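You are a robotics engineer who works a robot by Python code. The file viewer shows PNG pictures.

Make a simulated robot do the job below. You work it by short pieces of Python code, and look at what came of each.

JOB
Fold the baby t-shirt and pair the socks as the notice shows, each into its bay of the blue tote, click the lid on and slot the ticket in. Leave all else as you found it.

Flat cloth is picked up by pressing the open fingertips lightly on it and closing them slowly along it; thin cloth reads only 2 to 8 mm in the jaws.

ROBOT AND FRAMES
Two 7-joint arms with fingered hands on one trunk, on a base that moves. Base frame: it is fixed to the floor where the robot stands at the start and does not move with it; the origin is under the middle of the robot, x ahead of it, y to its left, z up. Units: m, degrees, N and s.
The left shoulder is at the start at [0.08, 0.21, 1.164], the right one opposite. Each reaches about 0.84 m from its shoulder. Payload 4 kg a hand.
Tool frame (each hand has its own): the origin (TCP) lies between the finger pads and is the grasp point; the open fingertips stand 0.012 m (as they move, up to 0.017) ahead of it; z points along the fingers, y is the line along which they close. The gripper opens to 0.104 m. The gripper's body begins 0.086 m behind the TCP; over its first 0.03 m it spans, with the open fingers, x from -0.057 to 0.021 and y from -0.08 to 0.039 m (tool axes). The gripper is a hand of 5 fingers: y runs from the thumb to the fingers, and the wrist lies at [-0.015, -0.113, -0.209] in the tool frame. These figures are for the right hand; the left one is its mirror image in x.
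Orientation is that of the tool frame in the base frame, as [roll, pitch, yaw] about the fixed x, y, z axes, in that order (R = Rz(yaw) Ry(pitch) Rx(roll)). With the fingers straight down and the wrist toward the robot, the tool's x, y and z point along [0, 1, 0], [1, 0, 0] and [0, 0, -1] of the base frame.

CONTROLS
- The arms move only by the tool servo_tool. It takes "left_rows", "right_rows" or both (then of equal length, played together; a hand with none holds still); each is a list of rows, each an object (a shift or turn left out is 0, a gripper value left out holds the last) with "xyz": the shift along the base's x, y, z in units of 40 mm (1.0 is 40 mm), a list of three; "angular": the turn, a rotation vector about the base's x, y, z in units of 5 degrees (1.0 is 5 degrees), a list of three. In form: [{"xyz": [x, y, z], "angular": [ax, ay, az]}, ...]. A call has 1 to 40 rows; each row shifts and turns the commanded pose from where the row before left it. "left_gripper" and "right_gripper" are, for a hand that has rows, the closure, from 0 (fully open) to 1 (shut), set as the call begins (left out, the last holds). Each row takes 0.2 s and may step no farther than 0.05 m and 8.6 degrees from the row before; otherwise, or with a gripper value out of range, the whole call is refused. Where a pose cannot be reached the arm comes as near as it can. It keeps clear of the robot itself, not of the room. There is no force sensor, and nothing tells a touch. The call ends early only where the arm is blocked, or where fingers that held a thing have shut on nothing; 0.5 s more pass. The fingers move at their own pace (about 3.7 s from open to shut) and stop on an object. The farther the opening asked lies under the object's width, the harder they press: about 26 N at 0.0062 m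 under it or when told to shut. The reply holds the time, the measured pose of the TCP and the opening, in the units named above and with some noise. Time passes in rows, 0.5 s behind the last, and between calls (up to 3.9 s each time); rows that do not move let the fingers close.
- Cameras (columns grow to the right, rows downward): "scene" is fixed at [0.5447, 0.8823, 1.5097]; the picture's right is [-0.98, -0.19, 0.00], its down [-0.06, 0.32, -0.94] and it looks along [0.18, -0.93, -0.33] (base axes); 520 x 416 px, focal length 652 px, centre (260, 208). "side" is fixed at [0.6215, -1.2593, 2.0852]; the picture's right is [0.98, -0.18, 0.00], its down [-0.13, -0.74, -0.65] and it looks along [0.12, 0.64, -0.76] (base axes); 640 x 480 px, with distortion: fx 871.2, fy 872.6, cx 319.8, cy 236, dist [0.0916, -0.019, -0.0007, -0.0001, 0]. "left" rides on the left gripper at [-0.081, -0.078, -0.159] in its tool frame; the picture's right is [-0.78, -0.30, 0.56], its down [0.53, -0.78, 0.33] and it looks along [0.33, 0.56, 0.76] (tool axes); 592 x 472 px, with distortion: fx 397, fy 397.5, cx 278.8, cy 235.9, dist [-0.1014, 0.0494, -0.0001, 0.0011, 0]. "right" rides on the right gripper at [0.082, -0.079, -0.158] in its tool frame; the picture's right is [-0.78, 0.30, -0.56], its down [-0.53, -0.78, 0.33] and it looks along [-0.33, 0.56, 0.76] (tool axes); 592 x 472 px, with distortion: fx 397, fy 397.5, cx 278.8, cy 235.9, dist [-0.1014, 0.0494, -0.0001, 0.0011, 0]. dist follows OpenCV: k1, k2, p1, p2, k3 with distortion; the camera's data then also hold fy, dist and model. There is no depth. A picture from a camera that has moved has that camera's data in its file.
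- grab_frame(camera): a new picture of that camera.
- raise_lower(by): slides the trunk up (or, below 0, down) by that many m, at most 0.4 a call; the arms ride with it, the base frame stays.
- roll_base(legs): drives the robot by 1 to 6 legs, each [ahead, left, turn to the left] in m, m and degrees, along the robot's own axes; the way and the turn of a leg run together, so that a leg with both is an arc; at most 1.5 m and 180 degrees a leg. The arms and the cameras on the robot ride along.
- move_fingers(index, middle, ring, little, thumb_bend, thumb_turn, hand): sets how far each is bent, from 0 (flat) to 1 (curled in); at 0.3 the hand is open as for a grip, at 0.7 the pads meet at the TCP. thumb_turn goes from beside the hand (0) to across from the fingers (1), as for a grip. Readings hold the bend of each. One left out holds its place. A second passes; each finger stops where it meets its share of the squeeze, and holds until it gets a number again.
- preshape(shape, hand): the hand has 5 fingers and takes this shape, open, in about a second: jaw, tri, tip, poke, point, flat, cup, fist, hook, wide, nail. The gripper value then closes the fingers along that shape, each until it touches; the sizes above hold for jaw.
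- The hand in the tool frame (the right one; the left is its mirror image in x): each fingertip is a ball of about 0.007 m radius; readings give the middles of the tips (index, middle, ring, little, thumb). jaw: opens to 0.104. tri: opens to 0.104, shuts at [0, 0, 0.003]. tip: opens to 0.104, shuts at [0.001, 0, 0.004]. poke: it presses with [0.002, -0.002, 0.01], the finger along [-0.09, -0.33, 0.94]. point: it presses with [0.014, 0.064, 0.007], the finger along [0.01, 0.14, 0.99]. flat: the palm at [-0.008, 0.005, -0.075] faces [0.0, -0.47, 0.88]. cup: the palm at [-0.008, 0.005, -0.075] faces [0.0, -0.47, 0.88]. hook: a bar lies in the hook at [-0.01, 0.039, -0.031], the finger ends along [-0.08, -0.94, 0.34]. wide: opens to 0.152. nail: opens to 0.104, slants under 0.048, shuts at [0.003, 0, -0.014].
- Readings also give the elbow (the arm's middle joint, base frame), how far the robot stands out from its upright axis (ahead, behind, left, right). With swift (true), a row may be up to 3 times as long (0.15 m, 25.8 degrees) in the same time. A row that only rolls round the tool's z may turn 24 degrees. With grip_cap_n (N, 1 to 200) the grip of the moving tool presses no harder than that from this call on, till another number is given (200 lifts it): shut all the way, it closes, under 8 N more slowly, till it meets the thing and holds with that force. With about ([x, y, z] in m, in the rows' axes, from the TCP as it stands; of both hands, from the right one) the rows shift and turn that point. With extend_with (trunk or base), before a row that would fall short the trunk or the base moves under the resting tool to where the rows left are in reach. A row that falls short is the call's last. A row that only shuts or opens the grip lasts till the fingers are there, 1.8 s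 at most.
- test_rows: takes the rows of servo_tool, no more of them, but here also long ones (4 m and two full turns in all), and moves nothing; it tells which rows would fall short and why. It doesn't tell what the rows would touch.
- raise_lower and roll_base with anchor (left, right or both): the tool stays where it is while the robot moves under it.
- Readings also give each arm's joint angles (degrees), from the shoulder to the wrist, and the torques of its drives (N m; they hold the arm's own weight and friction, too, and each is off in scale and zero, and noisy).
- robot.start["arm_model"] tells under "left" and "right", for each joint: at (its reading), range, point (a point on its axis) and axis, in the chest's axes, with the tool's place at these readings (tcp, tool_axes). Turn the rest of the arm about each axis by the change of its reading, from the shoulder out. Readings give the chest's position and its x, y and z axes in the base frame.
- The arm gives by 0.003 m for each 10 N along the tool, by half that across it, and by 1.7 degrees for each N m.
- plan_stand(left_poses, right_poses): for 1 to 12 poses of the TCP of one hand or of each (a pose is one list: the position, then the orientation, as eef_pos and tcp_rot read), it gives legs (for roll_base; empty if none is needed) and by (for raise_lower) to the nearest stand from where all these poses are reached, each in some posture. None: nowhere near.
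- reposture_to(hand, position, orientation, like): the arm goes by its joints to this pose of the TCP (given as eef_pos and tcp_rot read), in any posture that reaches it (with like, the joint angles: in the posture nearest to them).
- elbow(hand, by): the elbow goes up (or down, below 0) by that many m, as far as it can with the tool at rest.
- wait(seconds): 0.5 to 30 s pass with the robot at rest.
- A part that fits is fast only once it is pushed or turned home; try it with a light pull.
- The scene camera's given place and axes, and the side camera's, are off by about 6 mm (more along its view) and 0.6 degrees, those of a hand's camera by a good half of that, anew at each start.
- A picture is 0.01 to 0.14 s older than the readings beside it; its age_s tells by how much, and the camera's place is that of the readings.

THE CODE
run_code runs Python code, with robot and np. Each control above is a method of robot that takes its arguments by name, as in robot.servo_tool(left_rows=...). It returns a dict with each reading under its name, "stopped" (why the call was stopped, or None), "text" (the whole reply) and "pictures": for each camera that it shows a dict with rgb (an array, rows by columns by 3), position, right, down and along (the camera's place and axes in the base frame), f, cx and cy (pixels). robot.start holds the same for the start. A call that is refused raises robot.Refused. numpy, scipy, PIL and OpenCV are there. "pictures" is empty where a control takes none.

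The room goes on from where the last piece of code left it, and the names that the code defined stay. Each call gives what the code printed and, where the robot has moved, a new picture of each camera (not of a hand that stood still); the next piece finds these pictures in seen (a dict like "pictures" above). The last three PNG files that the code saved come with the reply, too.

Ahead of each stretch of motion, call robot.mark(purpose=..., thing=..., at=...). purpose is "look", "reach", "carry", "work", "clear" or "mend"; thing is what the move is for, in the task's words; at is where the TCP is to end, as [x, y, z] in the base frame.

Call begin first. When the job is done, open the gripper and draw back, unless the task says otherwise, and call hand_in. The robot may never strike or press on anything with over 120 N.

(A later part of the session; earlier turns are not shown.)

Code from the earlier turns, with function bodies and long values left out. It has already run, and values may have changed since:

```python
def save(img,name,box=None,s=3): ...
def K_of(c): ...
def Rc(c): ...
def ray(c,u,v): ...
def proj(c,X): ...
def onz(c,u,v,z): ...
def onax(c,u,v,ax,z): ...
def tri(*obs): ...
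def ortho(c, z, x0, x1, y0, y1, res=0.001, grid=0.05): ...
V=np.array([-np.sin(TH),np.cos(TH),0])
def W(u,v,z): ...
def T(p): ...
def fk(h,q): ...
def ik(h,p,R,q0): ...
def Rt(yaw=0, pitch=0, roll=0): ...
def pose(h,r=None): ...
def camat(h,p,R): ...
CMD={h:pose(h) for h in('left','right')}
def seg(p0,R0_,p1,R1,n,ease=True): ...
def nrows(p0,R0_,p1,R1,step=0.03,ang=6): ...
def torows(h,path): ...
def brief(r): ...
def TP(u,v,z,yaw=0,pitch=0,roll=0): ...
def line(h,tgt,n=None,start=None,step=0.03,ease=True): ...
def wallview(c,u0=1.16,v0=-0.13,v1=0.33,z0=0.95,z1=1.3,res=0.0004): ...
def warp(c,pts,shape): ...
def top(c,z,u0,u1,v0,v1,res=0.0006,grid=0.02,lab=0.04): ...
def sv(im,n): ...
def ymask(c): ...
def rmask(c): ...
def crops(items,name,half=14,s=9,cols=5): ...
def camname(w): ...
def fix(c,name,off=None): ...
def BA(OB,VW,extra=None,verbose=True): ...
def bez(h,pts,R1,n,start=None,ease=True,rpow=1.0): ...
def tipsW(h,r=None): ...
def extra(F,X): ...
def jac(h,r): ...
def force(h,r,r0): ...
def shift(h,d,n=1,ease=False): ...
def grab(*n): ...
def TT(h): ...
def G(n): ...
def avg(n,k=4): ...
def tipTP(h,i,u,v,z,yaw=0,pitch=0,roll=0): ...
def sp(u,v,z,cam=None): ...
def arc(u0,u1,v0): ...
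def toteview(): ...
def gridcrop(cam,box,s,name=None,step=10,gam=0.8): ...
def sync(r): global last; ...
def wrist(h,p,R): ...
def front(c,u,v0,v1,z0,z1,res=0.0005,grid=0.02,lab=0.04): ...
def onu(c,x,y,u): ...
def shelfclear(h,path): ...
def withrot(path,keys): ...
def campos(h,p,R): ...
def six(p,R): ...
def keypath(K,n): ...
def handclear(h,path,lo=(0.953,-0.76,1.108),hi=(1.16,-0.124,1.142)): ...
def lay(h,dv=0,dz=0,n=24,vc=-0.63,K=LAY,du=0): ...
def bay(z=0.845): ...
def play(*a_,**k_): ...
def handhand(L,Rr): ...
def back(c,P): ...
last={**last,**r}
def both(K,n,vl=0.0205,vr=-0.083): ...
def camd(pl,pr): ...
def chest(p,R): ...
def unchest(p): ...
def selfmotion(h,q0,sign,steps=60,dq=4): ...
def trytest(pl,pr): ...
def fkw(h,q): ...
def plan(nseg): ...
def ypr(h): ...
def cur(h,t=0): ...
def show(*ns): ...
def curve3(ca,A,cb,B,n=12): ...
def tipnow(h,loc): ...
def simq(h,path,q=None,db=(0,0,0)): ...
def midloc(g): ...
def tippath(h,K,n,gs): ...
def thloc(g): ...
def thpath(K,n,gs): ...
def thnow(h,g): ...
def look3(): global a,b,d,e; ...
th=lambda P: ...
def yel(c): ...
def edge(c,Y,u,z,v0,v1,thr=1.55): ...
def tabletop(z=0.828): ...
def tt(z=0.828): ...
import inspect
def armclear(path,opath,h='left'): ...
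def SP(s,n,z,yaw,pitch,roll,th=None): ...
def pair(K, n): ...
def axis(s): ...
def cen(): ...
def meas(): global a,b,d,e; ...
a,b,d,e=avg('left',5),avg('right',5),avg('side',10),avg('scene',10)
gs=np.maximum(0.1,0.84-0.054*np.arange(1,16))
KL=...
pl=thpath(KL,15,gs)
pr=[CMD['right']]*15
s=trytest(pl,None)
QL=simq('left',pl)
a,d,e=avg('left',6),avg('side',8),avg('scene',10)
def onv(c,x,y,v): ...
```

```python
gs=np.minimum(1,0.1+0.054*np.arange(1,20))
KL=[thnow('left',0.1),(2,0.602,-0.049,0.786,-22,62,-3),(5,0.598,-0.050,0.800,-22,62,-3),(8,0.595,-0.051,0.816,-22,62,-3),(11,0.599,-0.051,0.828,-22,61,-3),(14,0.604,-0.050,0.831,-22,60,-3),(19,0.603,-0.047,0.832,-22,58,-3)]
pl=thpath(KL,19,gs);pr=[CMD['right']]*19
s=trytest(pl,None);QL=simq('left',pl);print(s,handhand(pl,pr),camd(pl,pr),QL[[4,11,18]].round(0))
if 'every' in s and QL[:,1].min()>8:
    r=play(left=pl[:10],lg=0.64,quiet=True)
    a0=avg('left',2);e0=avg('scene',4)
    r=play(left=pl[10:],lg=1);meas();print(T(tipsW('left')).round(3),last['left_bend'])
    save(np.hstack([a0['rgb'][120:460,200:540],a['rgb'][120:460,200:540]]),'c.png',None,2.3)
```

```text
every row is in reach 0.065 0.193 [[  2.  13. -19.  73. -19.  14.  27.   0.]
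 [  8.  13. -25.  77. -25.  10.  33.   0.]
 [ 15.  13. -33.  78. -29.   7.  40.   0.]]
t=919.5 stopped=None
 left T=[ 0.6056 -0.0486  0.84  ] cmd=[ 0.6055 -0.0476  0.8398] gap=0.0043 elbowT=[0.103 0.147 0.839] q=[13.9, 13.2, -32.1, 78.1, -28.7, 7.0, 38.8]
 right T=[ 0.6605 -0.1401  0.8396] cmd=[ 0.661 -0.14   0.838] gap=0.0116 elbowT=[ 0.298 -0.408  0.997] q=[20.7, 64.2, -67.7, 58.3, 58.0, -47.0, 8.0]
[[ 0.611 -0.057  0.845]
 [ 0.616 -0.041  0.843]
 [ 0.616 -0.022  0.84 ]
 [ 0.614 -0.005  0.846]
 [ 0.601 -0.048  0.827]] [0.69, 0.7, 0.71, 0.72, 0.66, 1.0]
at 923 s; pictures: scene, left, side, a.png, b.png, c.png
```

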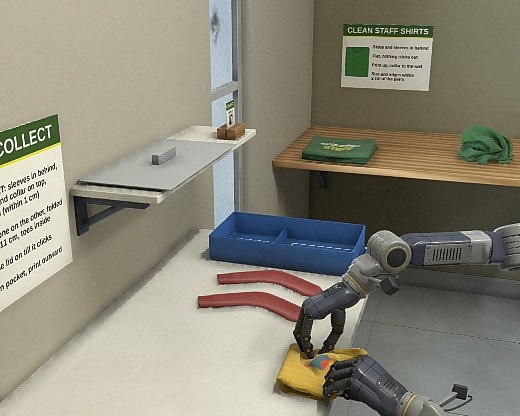

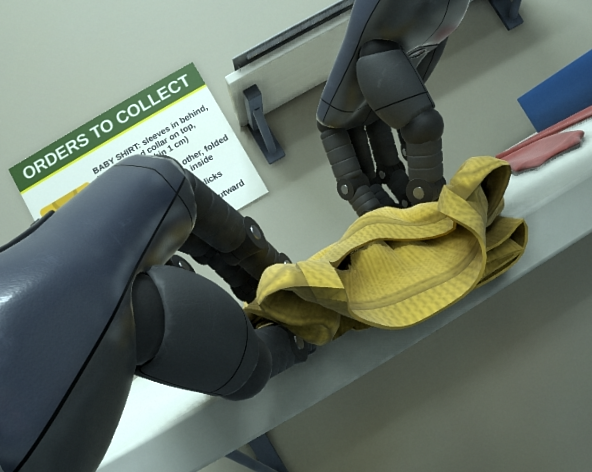

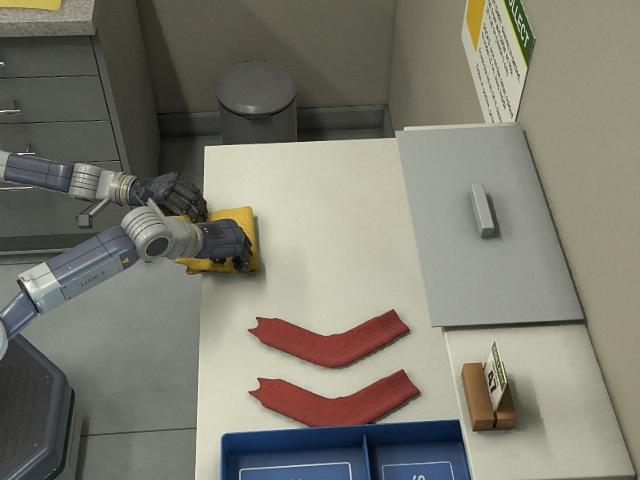

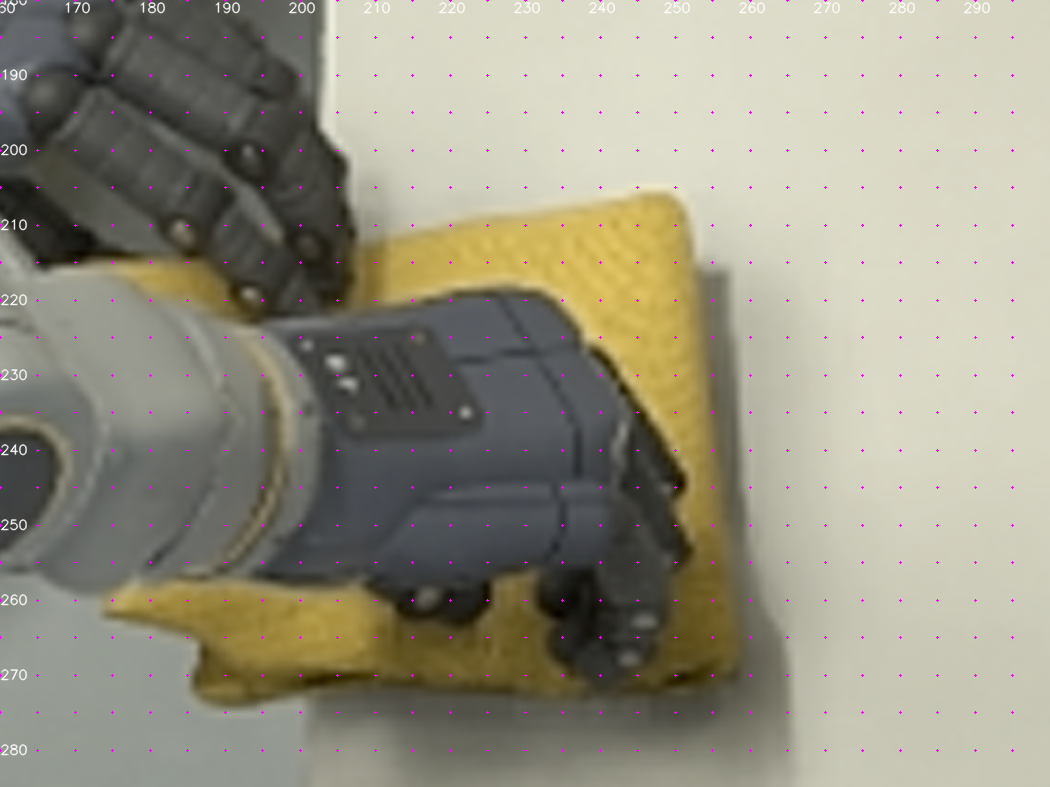

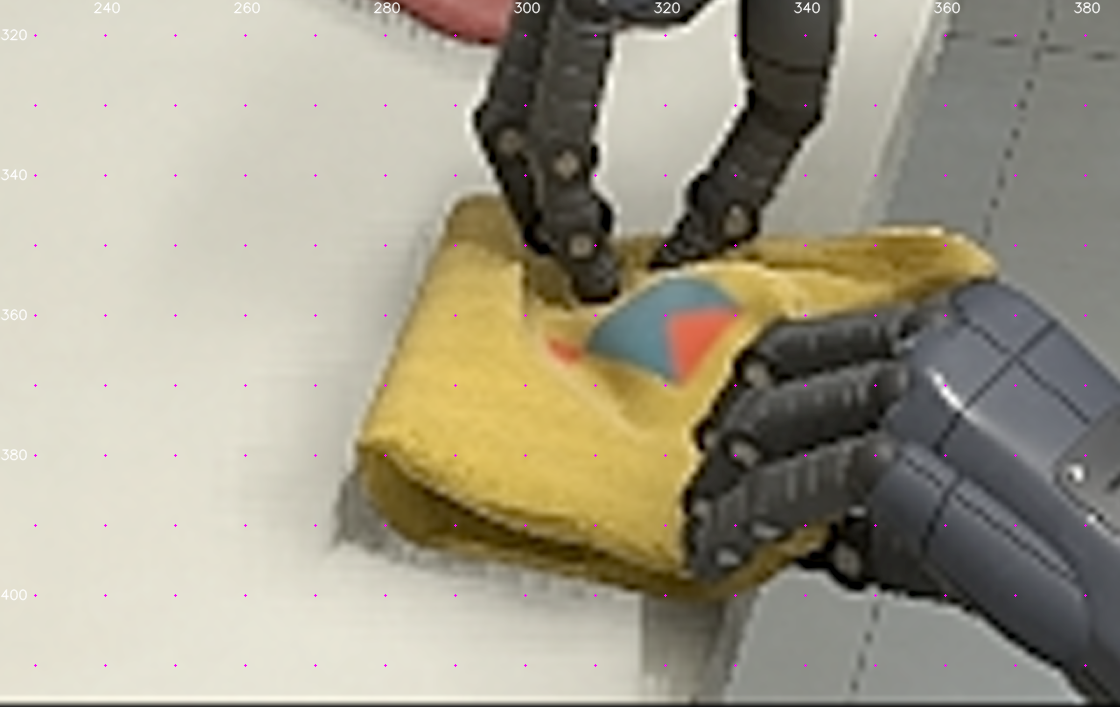

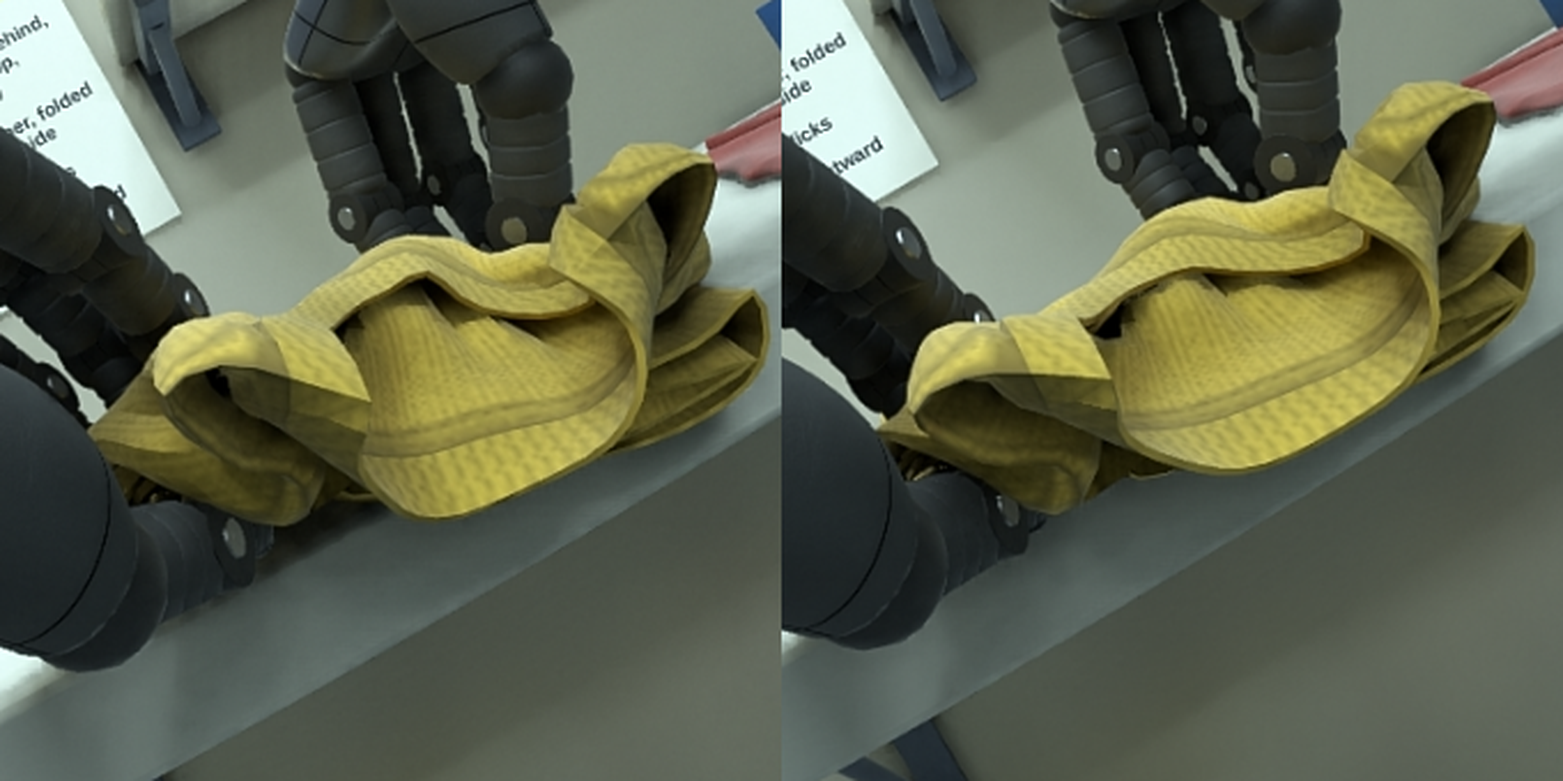

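```python
KR=[cur('right'),(3,0.659,-0.139,0.860,26,9,7),(5,0.636,-0.137,0.862,25,10,7),(9,0.590,-0.136,0.860,25,14,6),(13,0.552,-0.137,0.851,25,20,6)]
pr=keypath(KR,13)
gs=np.maximum(0.1,0.84-0.054*np.arange(1,16))
p_,R_=pr[-1];th0=(0,*T(p_+R_@thloc(0.84)),25,20,6)
KR2=[th0,(5,0.520,-0.152,0.826,25,35,5),(9,0.527,-0.152,0.796,24,48,4),(12,0.559,-0.147,0.783,23,57,3),(15,0.596,-0.141,0.781,22,61,3)]
pr2=thpath(KR2,15,gs);pl=[CMD['left']]*28
s=trytest(None,pr+pr2);QR=simq('right',pr+pr2);print(s,handhand(pl,pr+pr2),camd(pl,pr+pr2),QR[[12,17,21,24,27]].round(0),QR[:,1].min())
if 'every' in s and QR[:,1].min()>8 and camd(pl,pr+pr2)>0.05:
    robot.mark(purpose="work",thing="baby t-shirt",at=pr[-1][0].tolist())
    r=play(right=pr,quiet=True)
    b0=avg('right',2)
    robot.mark(purpose="reach",thing="baby t-shirt",at=W(0.606,-0.14,0.839).tolist())
    r=play(right=pr2,rg=0.1);meas();print(T(tipsW('right')).round(3))
```

```text
every row is in reach 0.016 0.073 [[ 41.  46. -77.  96.  30. -48.  27.   0.]
 [ 55.  31. -85. 100.  15. -31.  22.   0.]
 [ 65.  19. -90.  93.   6.  -8.  17.   0.]
 [ 48.  15. -71.  82.   6.   7.  12.   0.]
 [ 28.  19. -53.  72.  14.  14.   4.   0.]] 15.326386622356594
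t=932.0 stopped=None
 left T=[ 0.6056 -0.0485  0.8401] cmd=[ 0.6055 -0.0476  0.8398] gap=0.0003 elbowT=[0.103 0.147 0.839] q=[13.7, 13.2, -31.9, 78.0, -28.6, 7.2, 38.7]
 right T=[ 0.6185 -0.1348  0.8301] cmd=[ 0.6191 -0.1345  0.8304] gap=0.0945 elbowT=[ 0.122 -0.348  0.847] q=[27.5, 18.6, -51.3, 71.5, 10.6, 14.6, 6.9]
[[ 0.645 -0.12   0.875]
 [ 0.652 -0.135  0.875]
 [ 0.654 -0.153  0.876]
 [ 0.646 -0.173  0.882]
 [ 0.596 -0.141  0.781]]
at 932 s; pictures: scene, right, side, a.png, b.png, c.png
```

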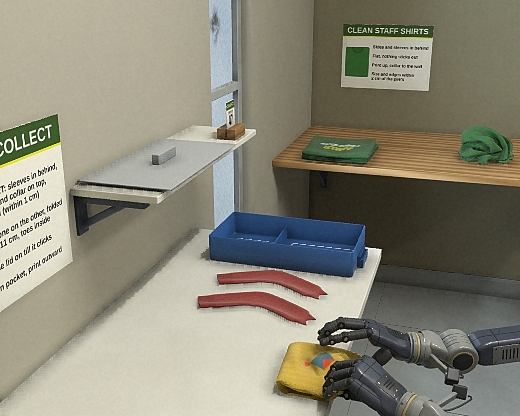

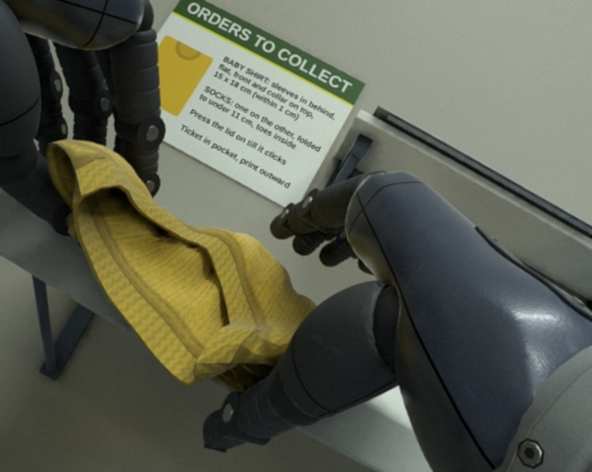

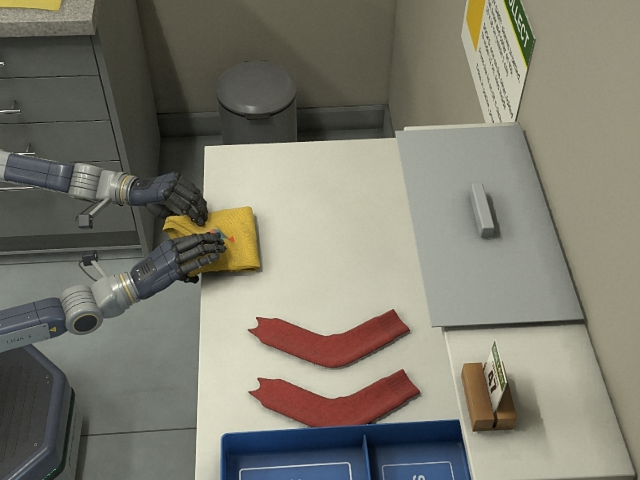

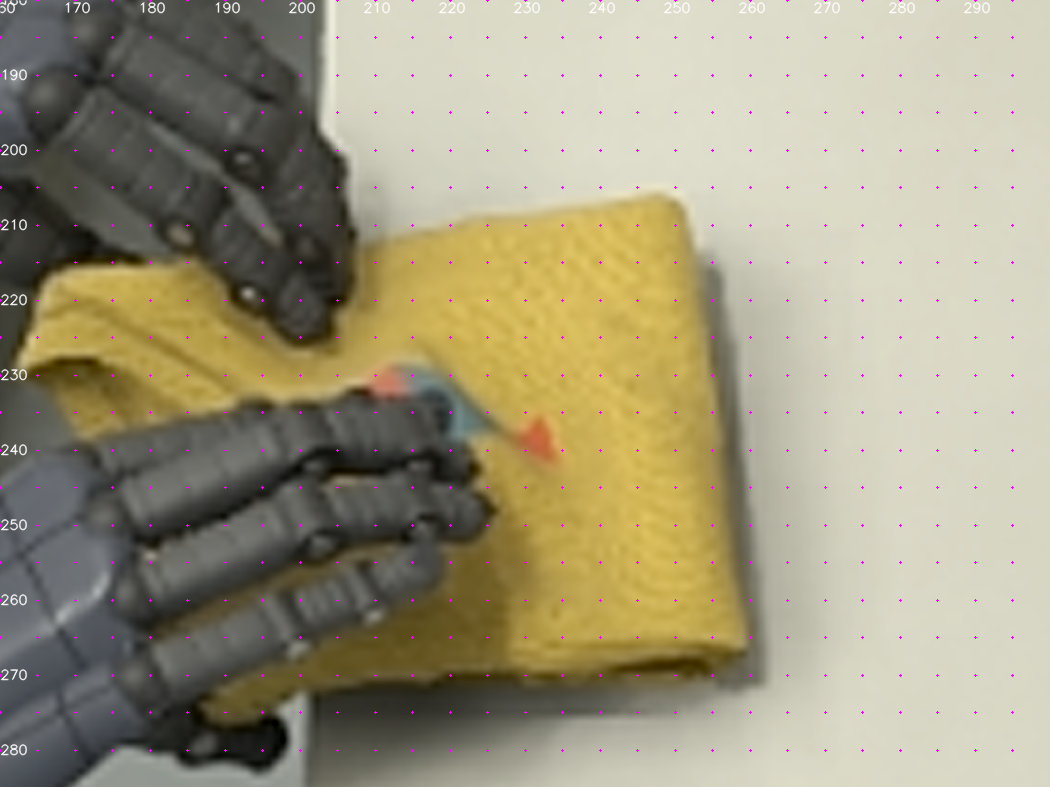

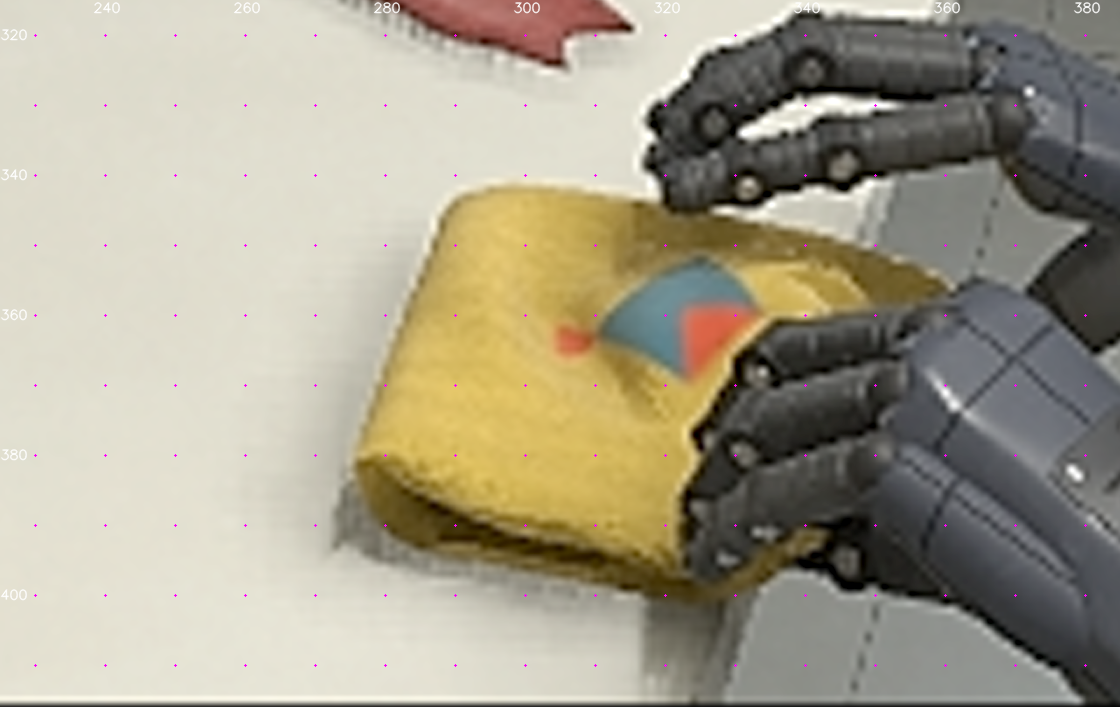

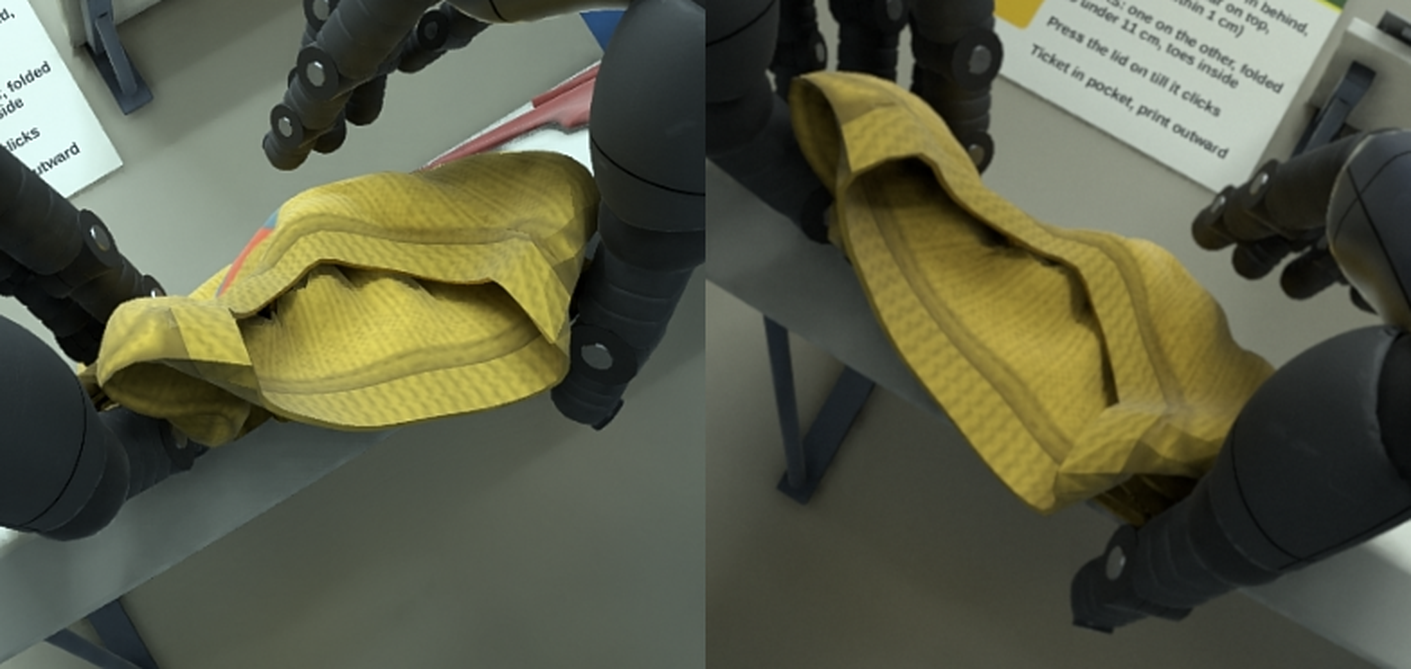

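```python
print(onu(b,245,392,0.59).round(3),last['left_bend'],last['left_fingertips'])
gs=np.minimum(1,0.1+0.054*np.arange(1,20))
KR=[thnow('right',0.1),(2,0.602,-0.141,0.787,22,61,3),(5,0.599,-0.140,0.801,22,61,3),(8,0.597,-0.139,0.817,22,61,3),(11,0.602,-0.139,0.830,22,61,3),(14,0.608,-0.140,0.832,22,60,3),(19,0.607,-0.142,0.833,22,58,3)]
pr=thpath(KR,19,gs);pl=[CMD['left']]*19
s=trytest(None,pr);QR=simq('right',pr);print(s,handhand(pl,pr),camd(pl,pr),QR[[4,11,18]].round(0))
if 'every' in s and QR[:,1].min()>8:
    r=play(right=pr,rg=1);meas();print(T(tipsW('right')).round(3),last['right_bend'],last['left_bend'])
```

```text
[ 0.59  -0.142  0.8  ] [0.68, 0.7, 0.72, 0.72, 0.66, 1.0] [[-0.0054, 0.0072, 0.005], [0.0098, 0.0066, 0.0039], [0.029, 0.0003, -0.0002], [0.0428, 0.0014, -0.0126], [-0.0009, -0.0138, 0.0027]]
every row is in reach 0.014 0.071 [[ 30.  18. -53.  74.  10.  13.   8.   0.]
 [ 32.  18. -54.  77.   9.  10.   8.   0.]
 [ 35.  18. -57.  78.   8.   7.  10.   0.]]
t=936.0 stopped=None
 left T=[ 0.6056 -0.0484  0.84  ] cmd=[ 0.6055 -0.0476  0.8398] gap=0.0003 elbowT=[0.103 0.147 0.839] q=[13.7, 13.2, -31.9, 77.9, -28.6, 7.2, 38.7]
 right T=[ 0.6092 -0.1424  0.84  ] cmd=[ 0.6095 -0.1414  0.8408] gap=0.0 elbowT=[ 0.113 -0.357  0.847] q=[34.8, 18.1, -57.4, 77.7, 7.9, 7.6, 10.2]
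[[ 0.613 -0.134  0.841]
 [ 0.62  -0.148  0.842]
 [ 0.62  -0.167  0.839]
 [ 0.616 -0.187  0.846]
 [ 0.605 -0.142  0.827]] [0.67, 0.7, 0.71, 0.72, 0.69, 1.0] [0.68, 0.7, 0.72, 0.72, 0.66, 1.0]
at 936 s; pictures: scene, right, side, a.png, b.png, c.png
```

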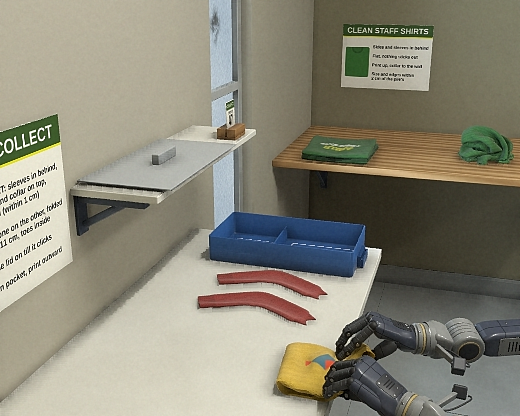

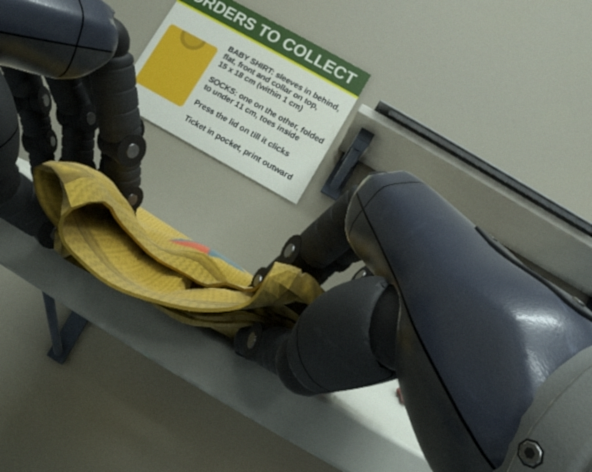

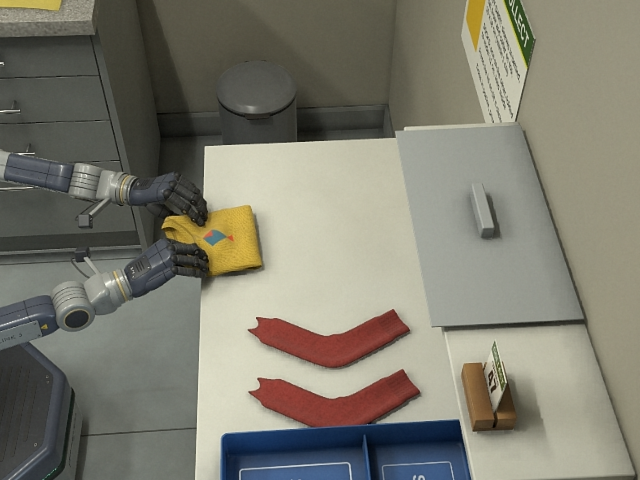

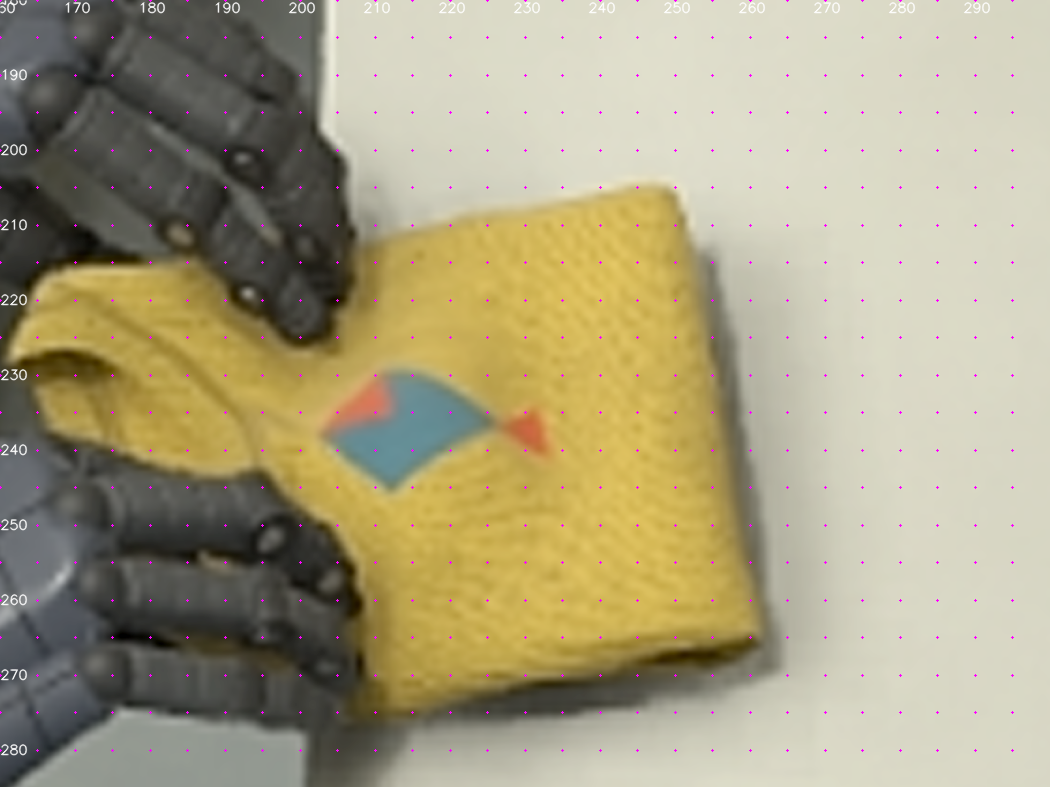

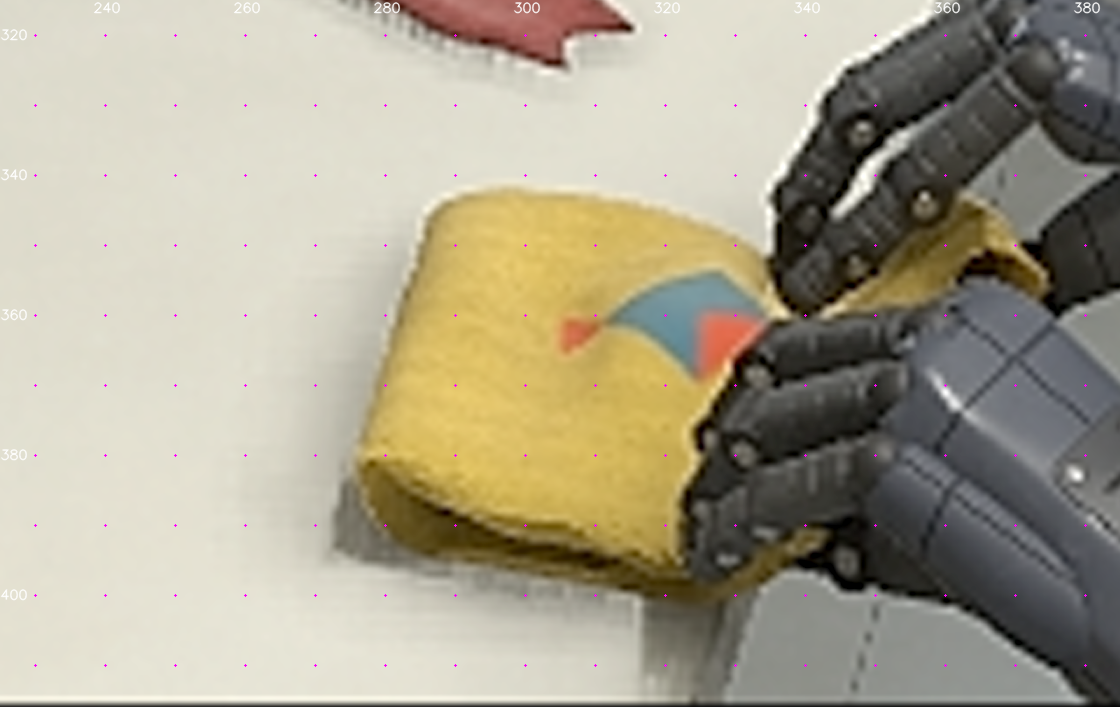

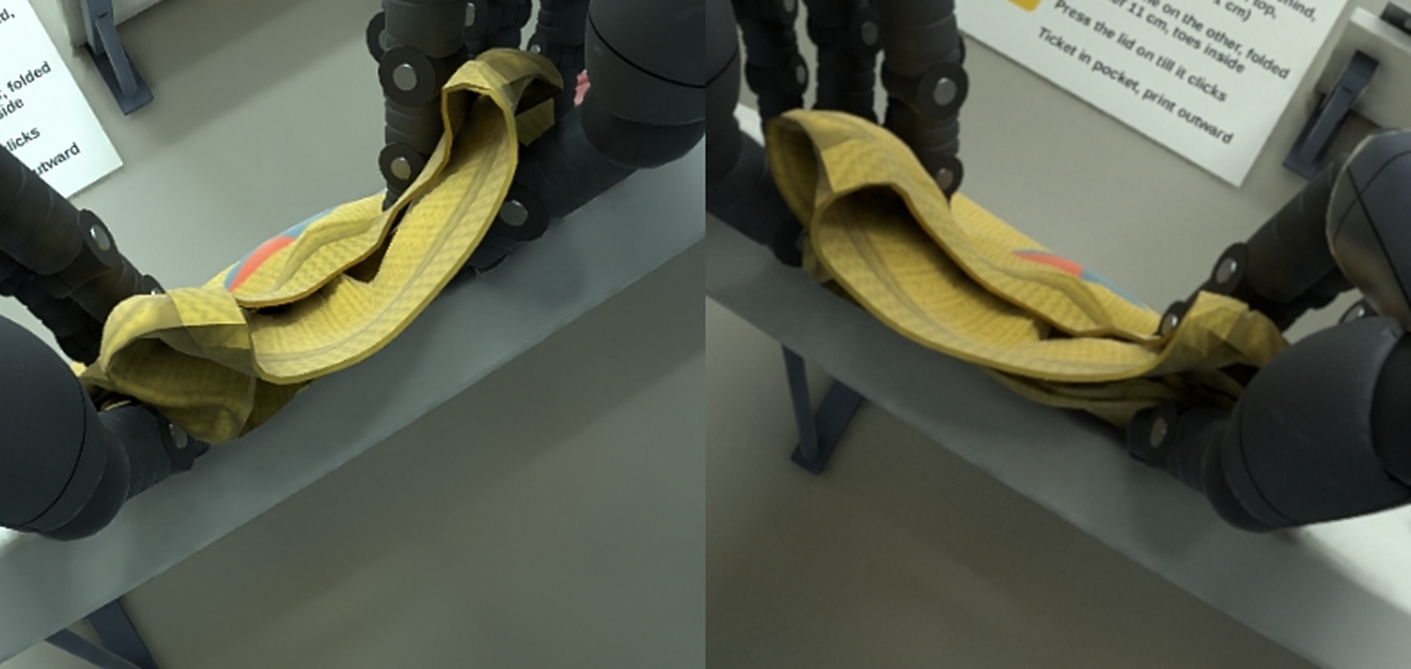

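```python
print(np.round(cen(),3))
K=[cen(),(1,0.612,-0.094,2,0.093,0.862,22,54,3),(2,0.626,-0.093,2,0.092,0.892,22.5,46,3.5)]
pl,pr=pair(K,7)
s=trytest(pl,pr);QL,QR=simq('left',pl),simq('right',pr);print(s,handhand(pl,pr),camd(pl,pr),QL[:,1].min(),QR[:,1].min())
if 'every' in s and camd(pl,pr)>0.05 and min(QL[:,1].min(),QR[:,1].min())>8:
    robot.mark(purpose="carry",thing="baby t-shirt",at=W(0.745,-0.675,0.85).tolist())
    r=play(left=pl,right=pr);meas();print(last['right_bend'],last['left_bend'])
```

```text
[ 0.     0.608 -0.094  2.44   0.094  0.84  22.    58.     3.   ]
every row is in reach 0.018 0.076 12.462766726146446 22.11212554408973
t=937.9 stopped=None
 left T=[ 0.6238 -0.0483  0.8918] cmd=[ 0.6244 -0.047   0.892 ] gap=0.0003 elbowT=[0.177 0.219 0.876] q=[31.1, 32.3, -62.3, 87.2, -5.8, -22.5, 37.6]
 right T=[ 0.6272 -0.1399  0.8915] cmd=[ 0.6276 -0.139   0.892 ] gap=0.0 elbowT=[ 0.177 -0.409  0.885] q=[36.6, 35.1, -65.1, 85.8, 15.1, -18.1, 20.3]
[0.68, 0.7, 0.72, 0.72, 0.7, 1.0] [0.68, 0.7, 0.72, 0.72, 0.66, 1.0]
at 939 s; pictures: scene, right, left, side, a.png, b.png, c.png
```

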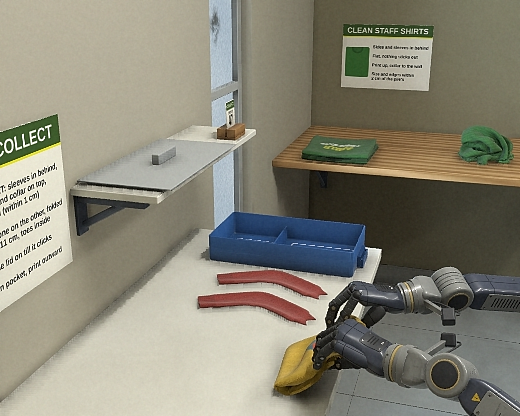

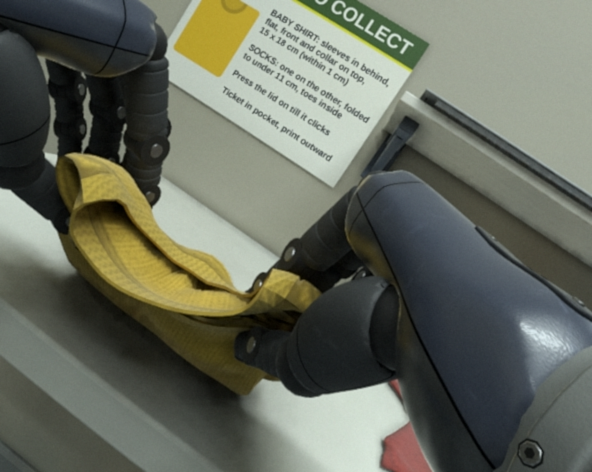

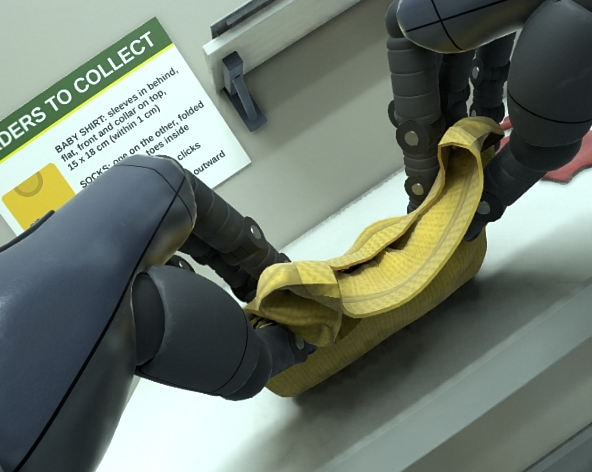

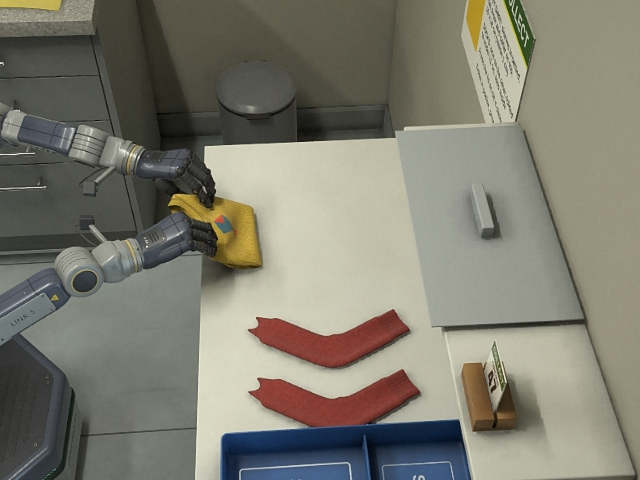

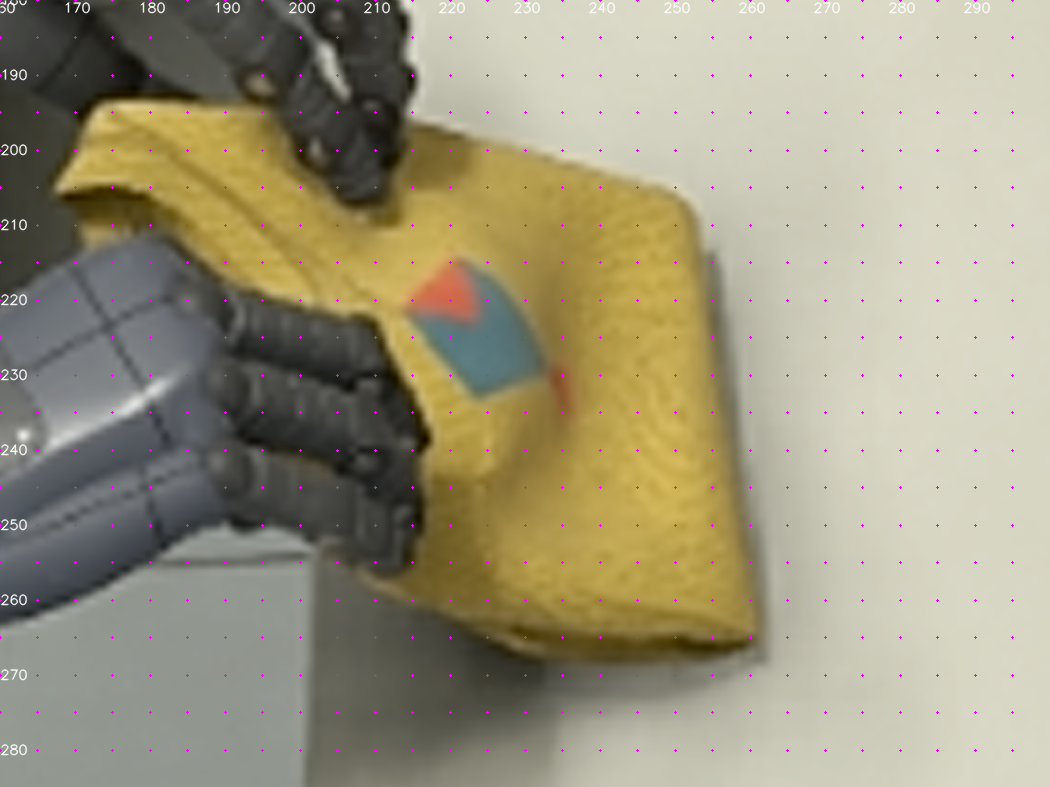

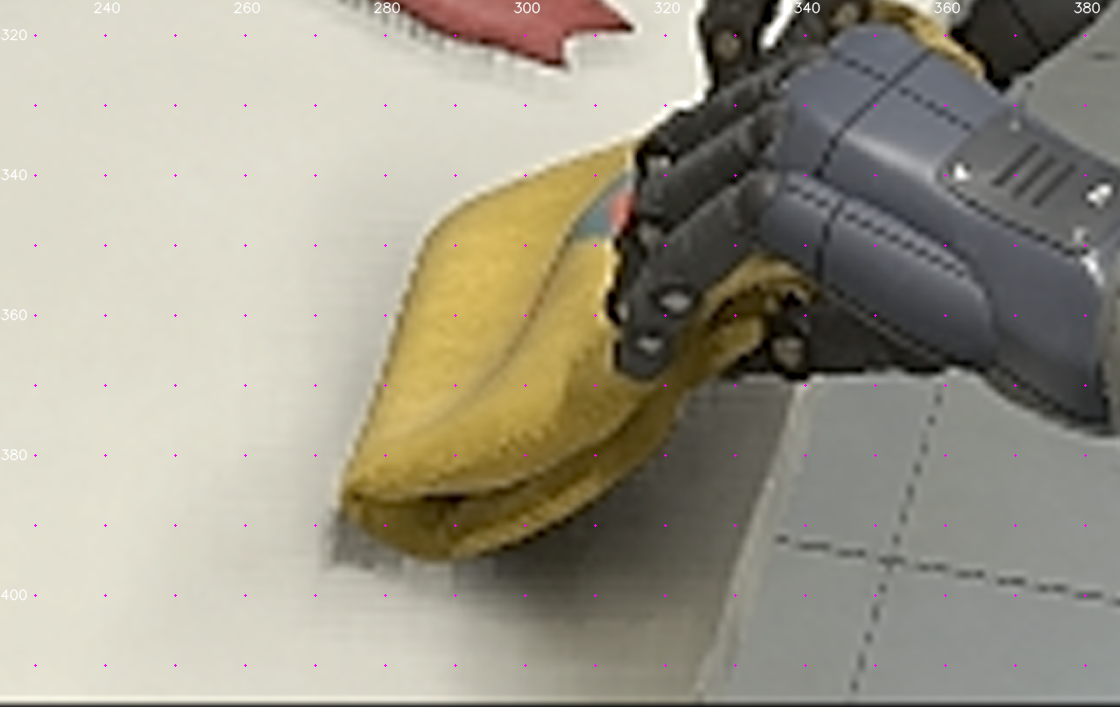

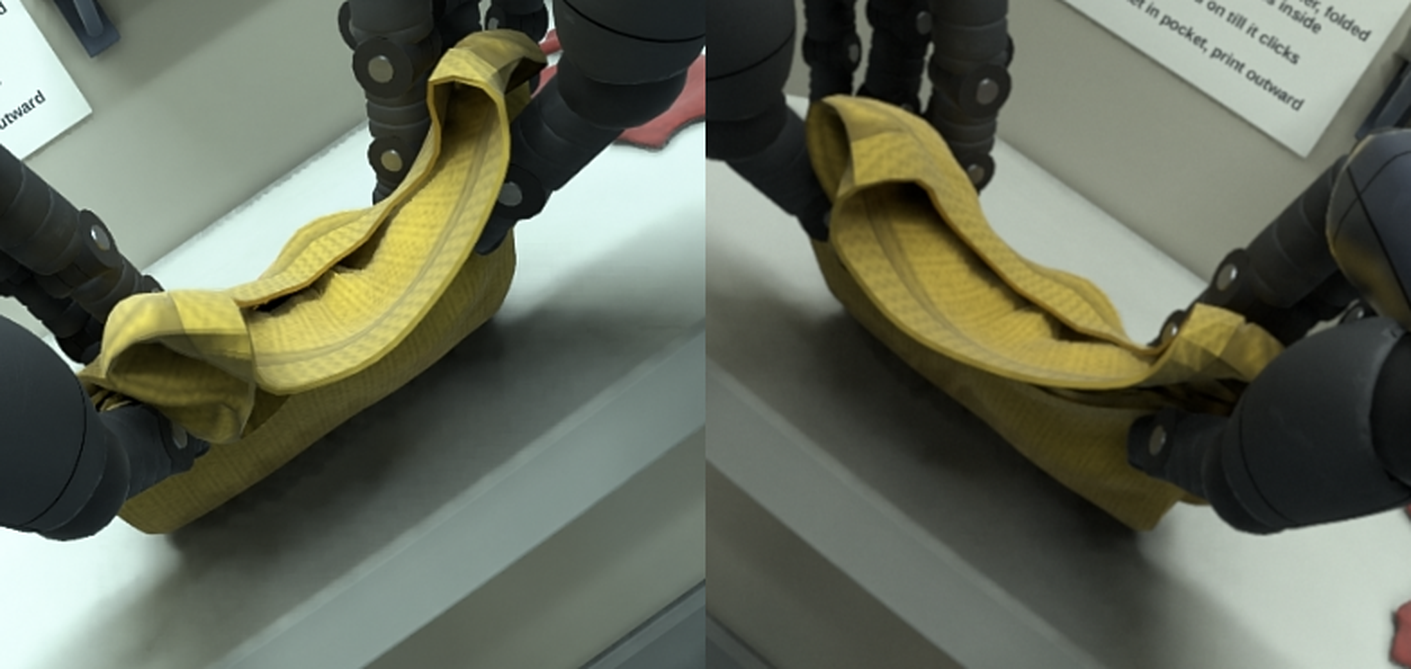

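```python
K=[cen(),(1,0.648,-0.096,2,0.092,0.940,23,37,4),(2,0.642,-0.112,1,0.092,0.998,24,32,4),(3,0.622,-0.140,0,0.092,1.048,24,30,4)]
pl,pr=pair(K,14)
s=trytest(pl,pr);QL,QR=simq('left',pl),simq('right',pr);print(s,handhand(pl,pr),camd(pl,pr),QL[:,1].min(),QR[:,1].min())
if 'every' in s and camd(pl,pr)>0.05 and min(QL[:,1].min(),QR[:,1].min())>8:
    r=play(left=pl,right=pr)
    a,b,d,e=avg('left',3),avg('right',3),avg('side',8),avg('scene',8)
    gridcrop(d,(140,140,290,290),6.5,'a.png',step=10);gridcrop(e,(260,190,400,340),6.5,'b.png',step=10)
    save(np.hstack([a['rgb'][100:472,200:592],b['rgb'][100:472,0:392]]),'c.png',None,1.8);print(last['right_bend'],last['left_bend'])
```

```text
every row is in reach 0.019 0.076 37.395278799404004 39.04210624256282
t=942.3 stopped=None
 left T=[ 0.6219 -0.0949  1.0482] cmd=[ 0.622 -0.094  1.048] gap=0.0003 elbowT=[0.311 0.237 1.024] q=[20.2, 70.1, -59.1, 87.7, 33.0, -58.4, 35.7]
 right T=[ 0.6222 -0.1867  1.0476] cmd=[ 0.622 -0.186  1.048] gap=0.0 elbowT=[ 0.263 -0.479  1.021] q=[37.8, 69.4, -59.8, 91.8, 48.2, -54.0, 22.5]
[0.68, 0.71, 0.72, 0.72, 0.7, 1.0] [0.68, 0.7, 0.72, 0.72, 0.66, 1.0]
at 942 s; pictures: scene, right, left, side, a.png, b.png, c.png
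```

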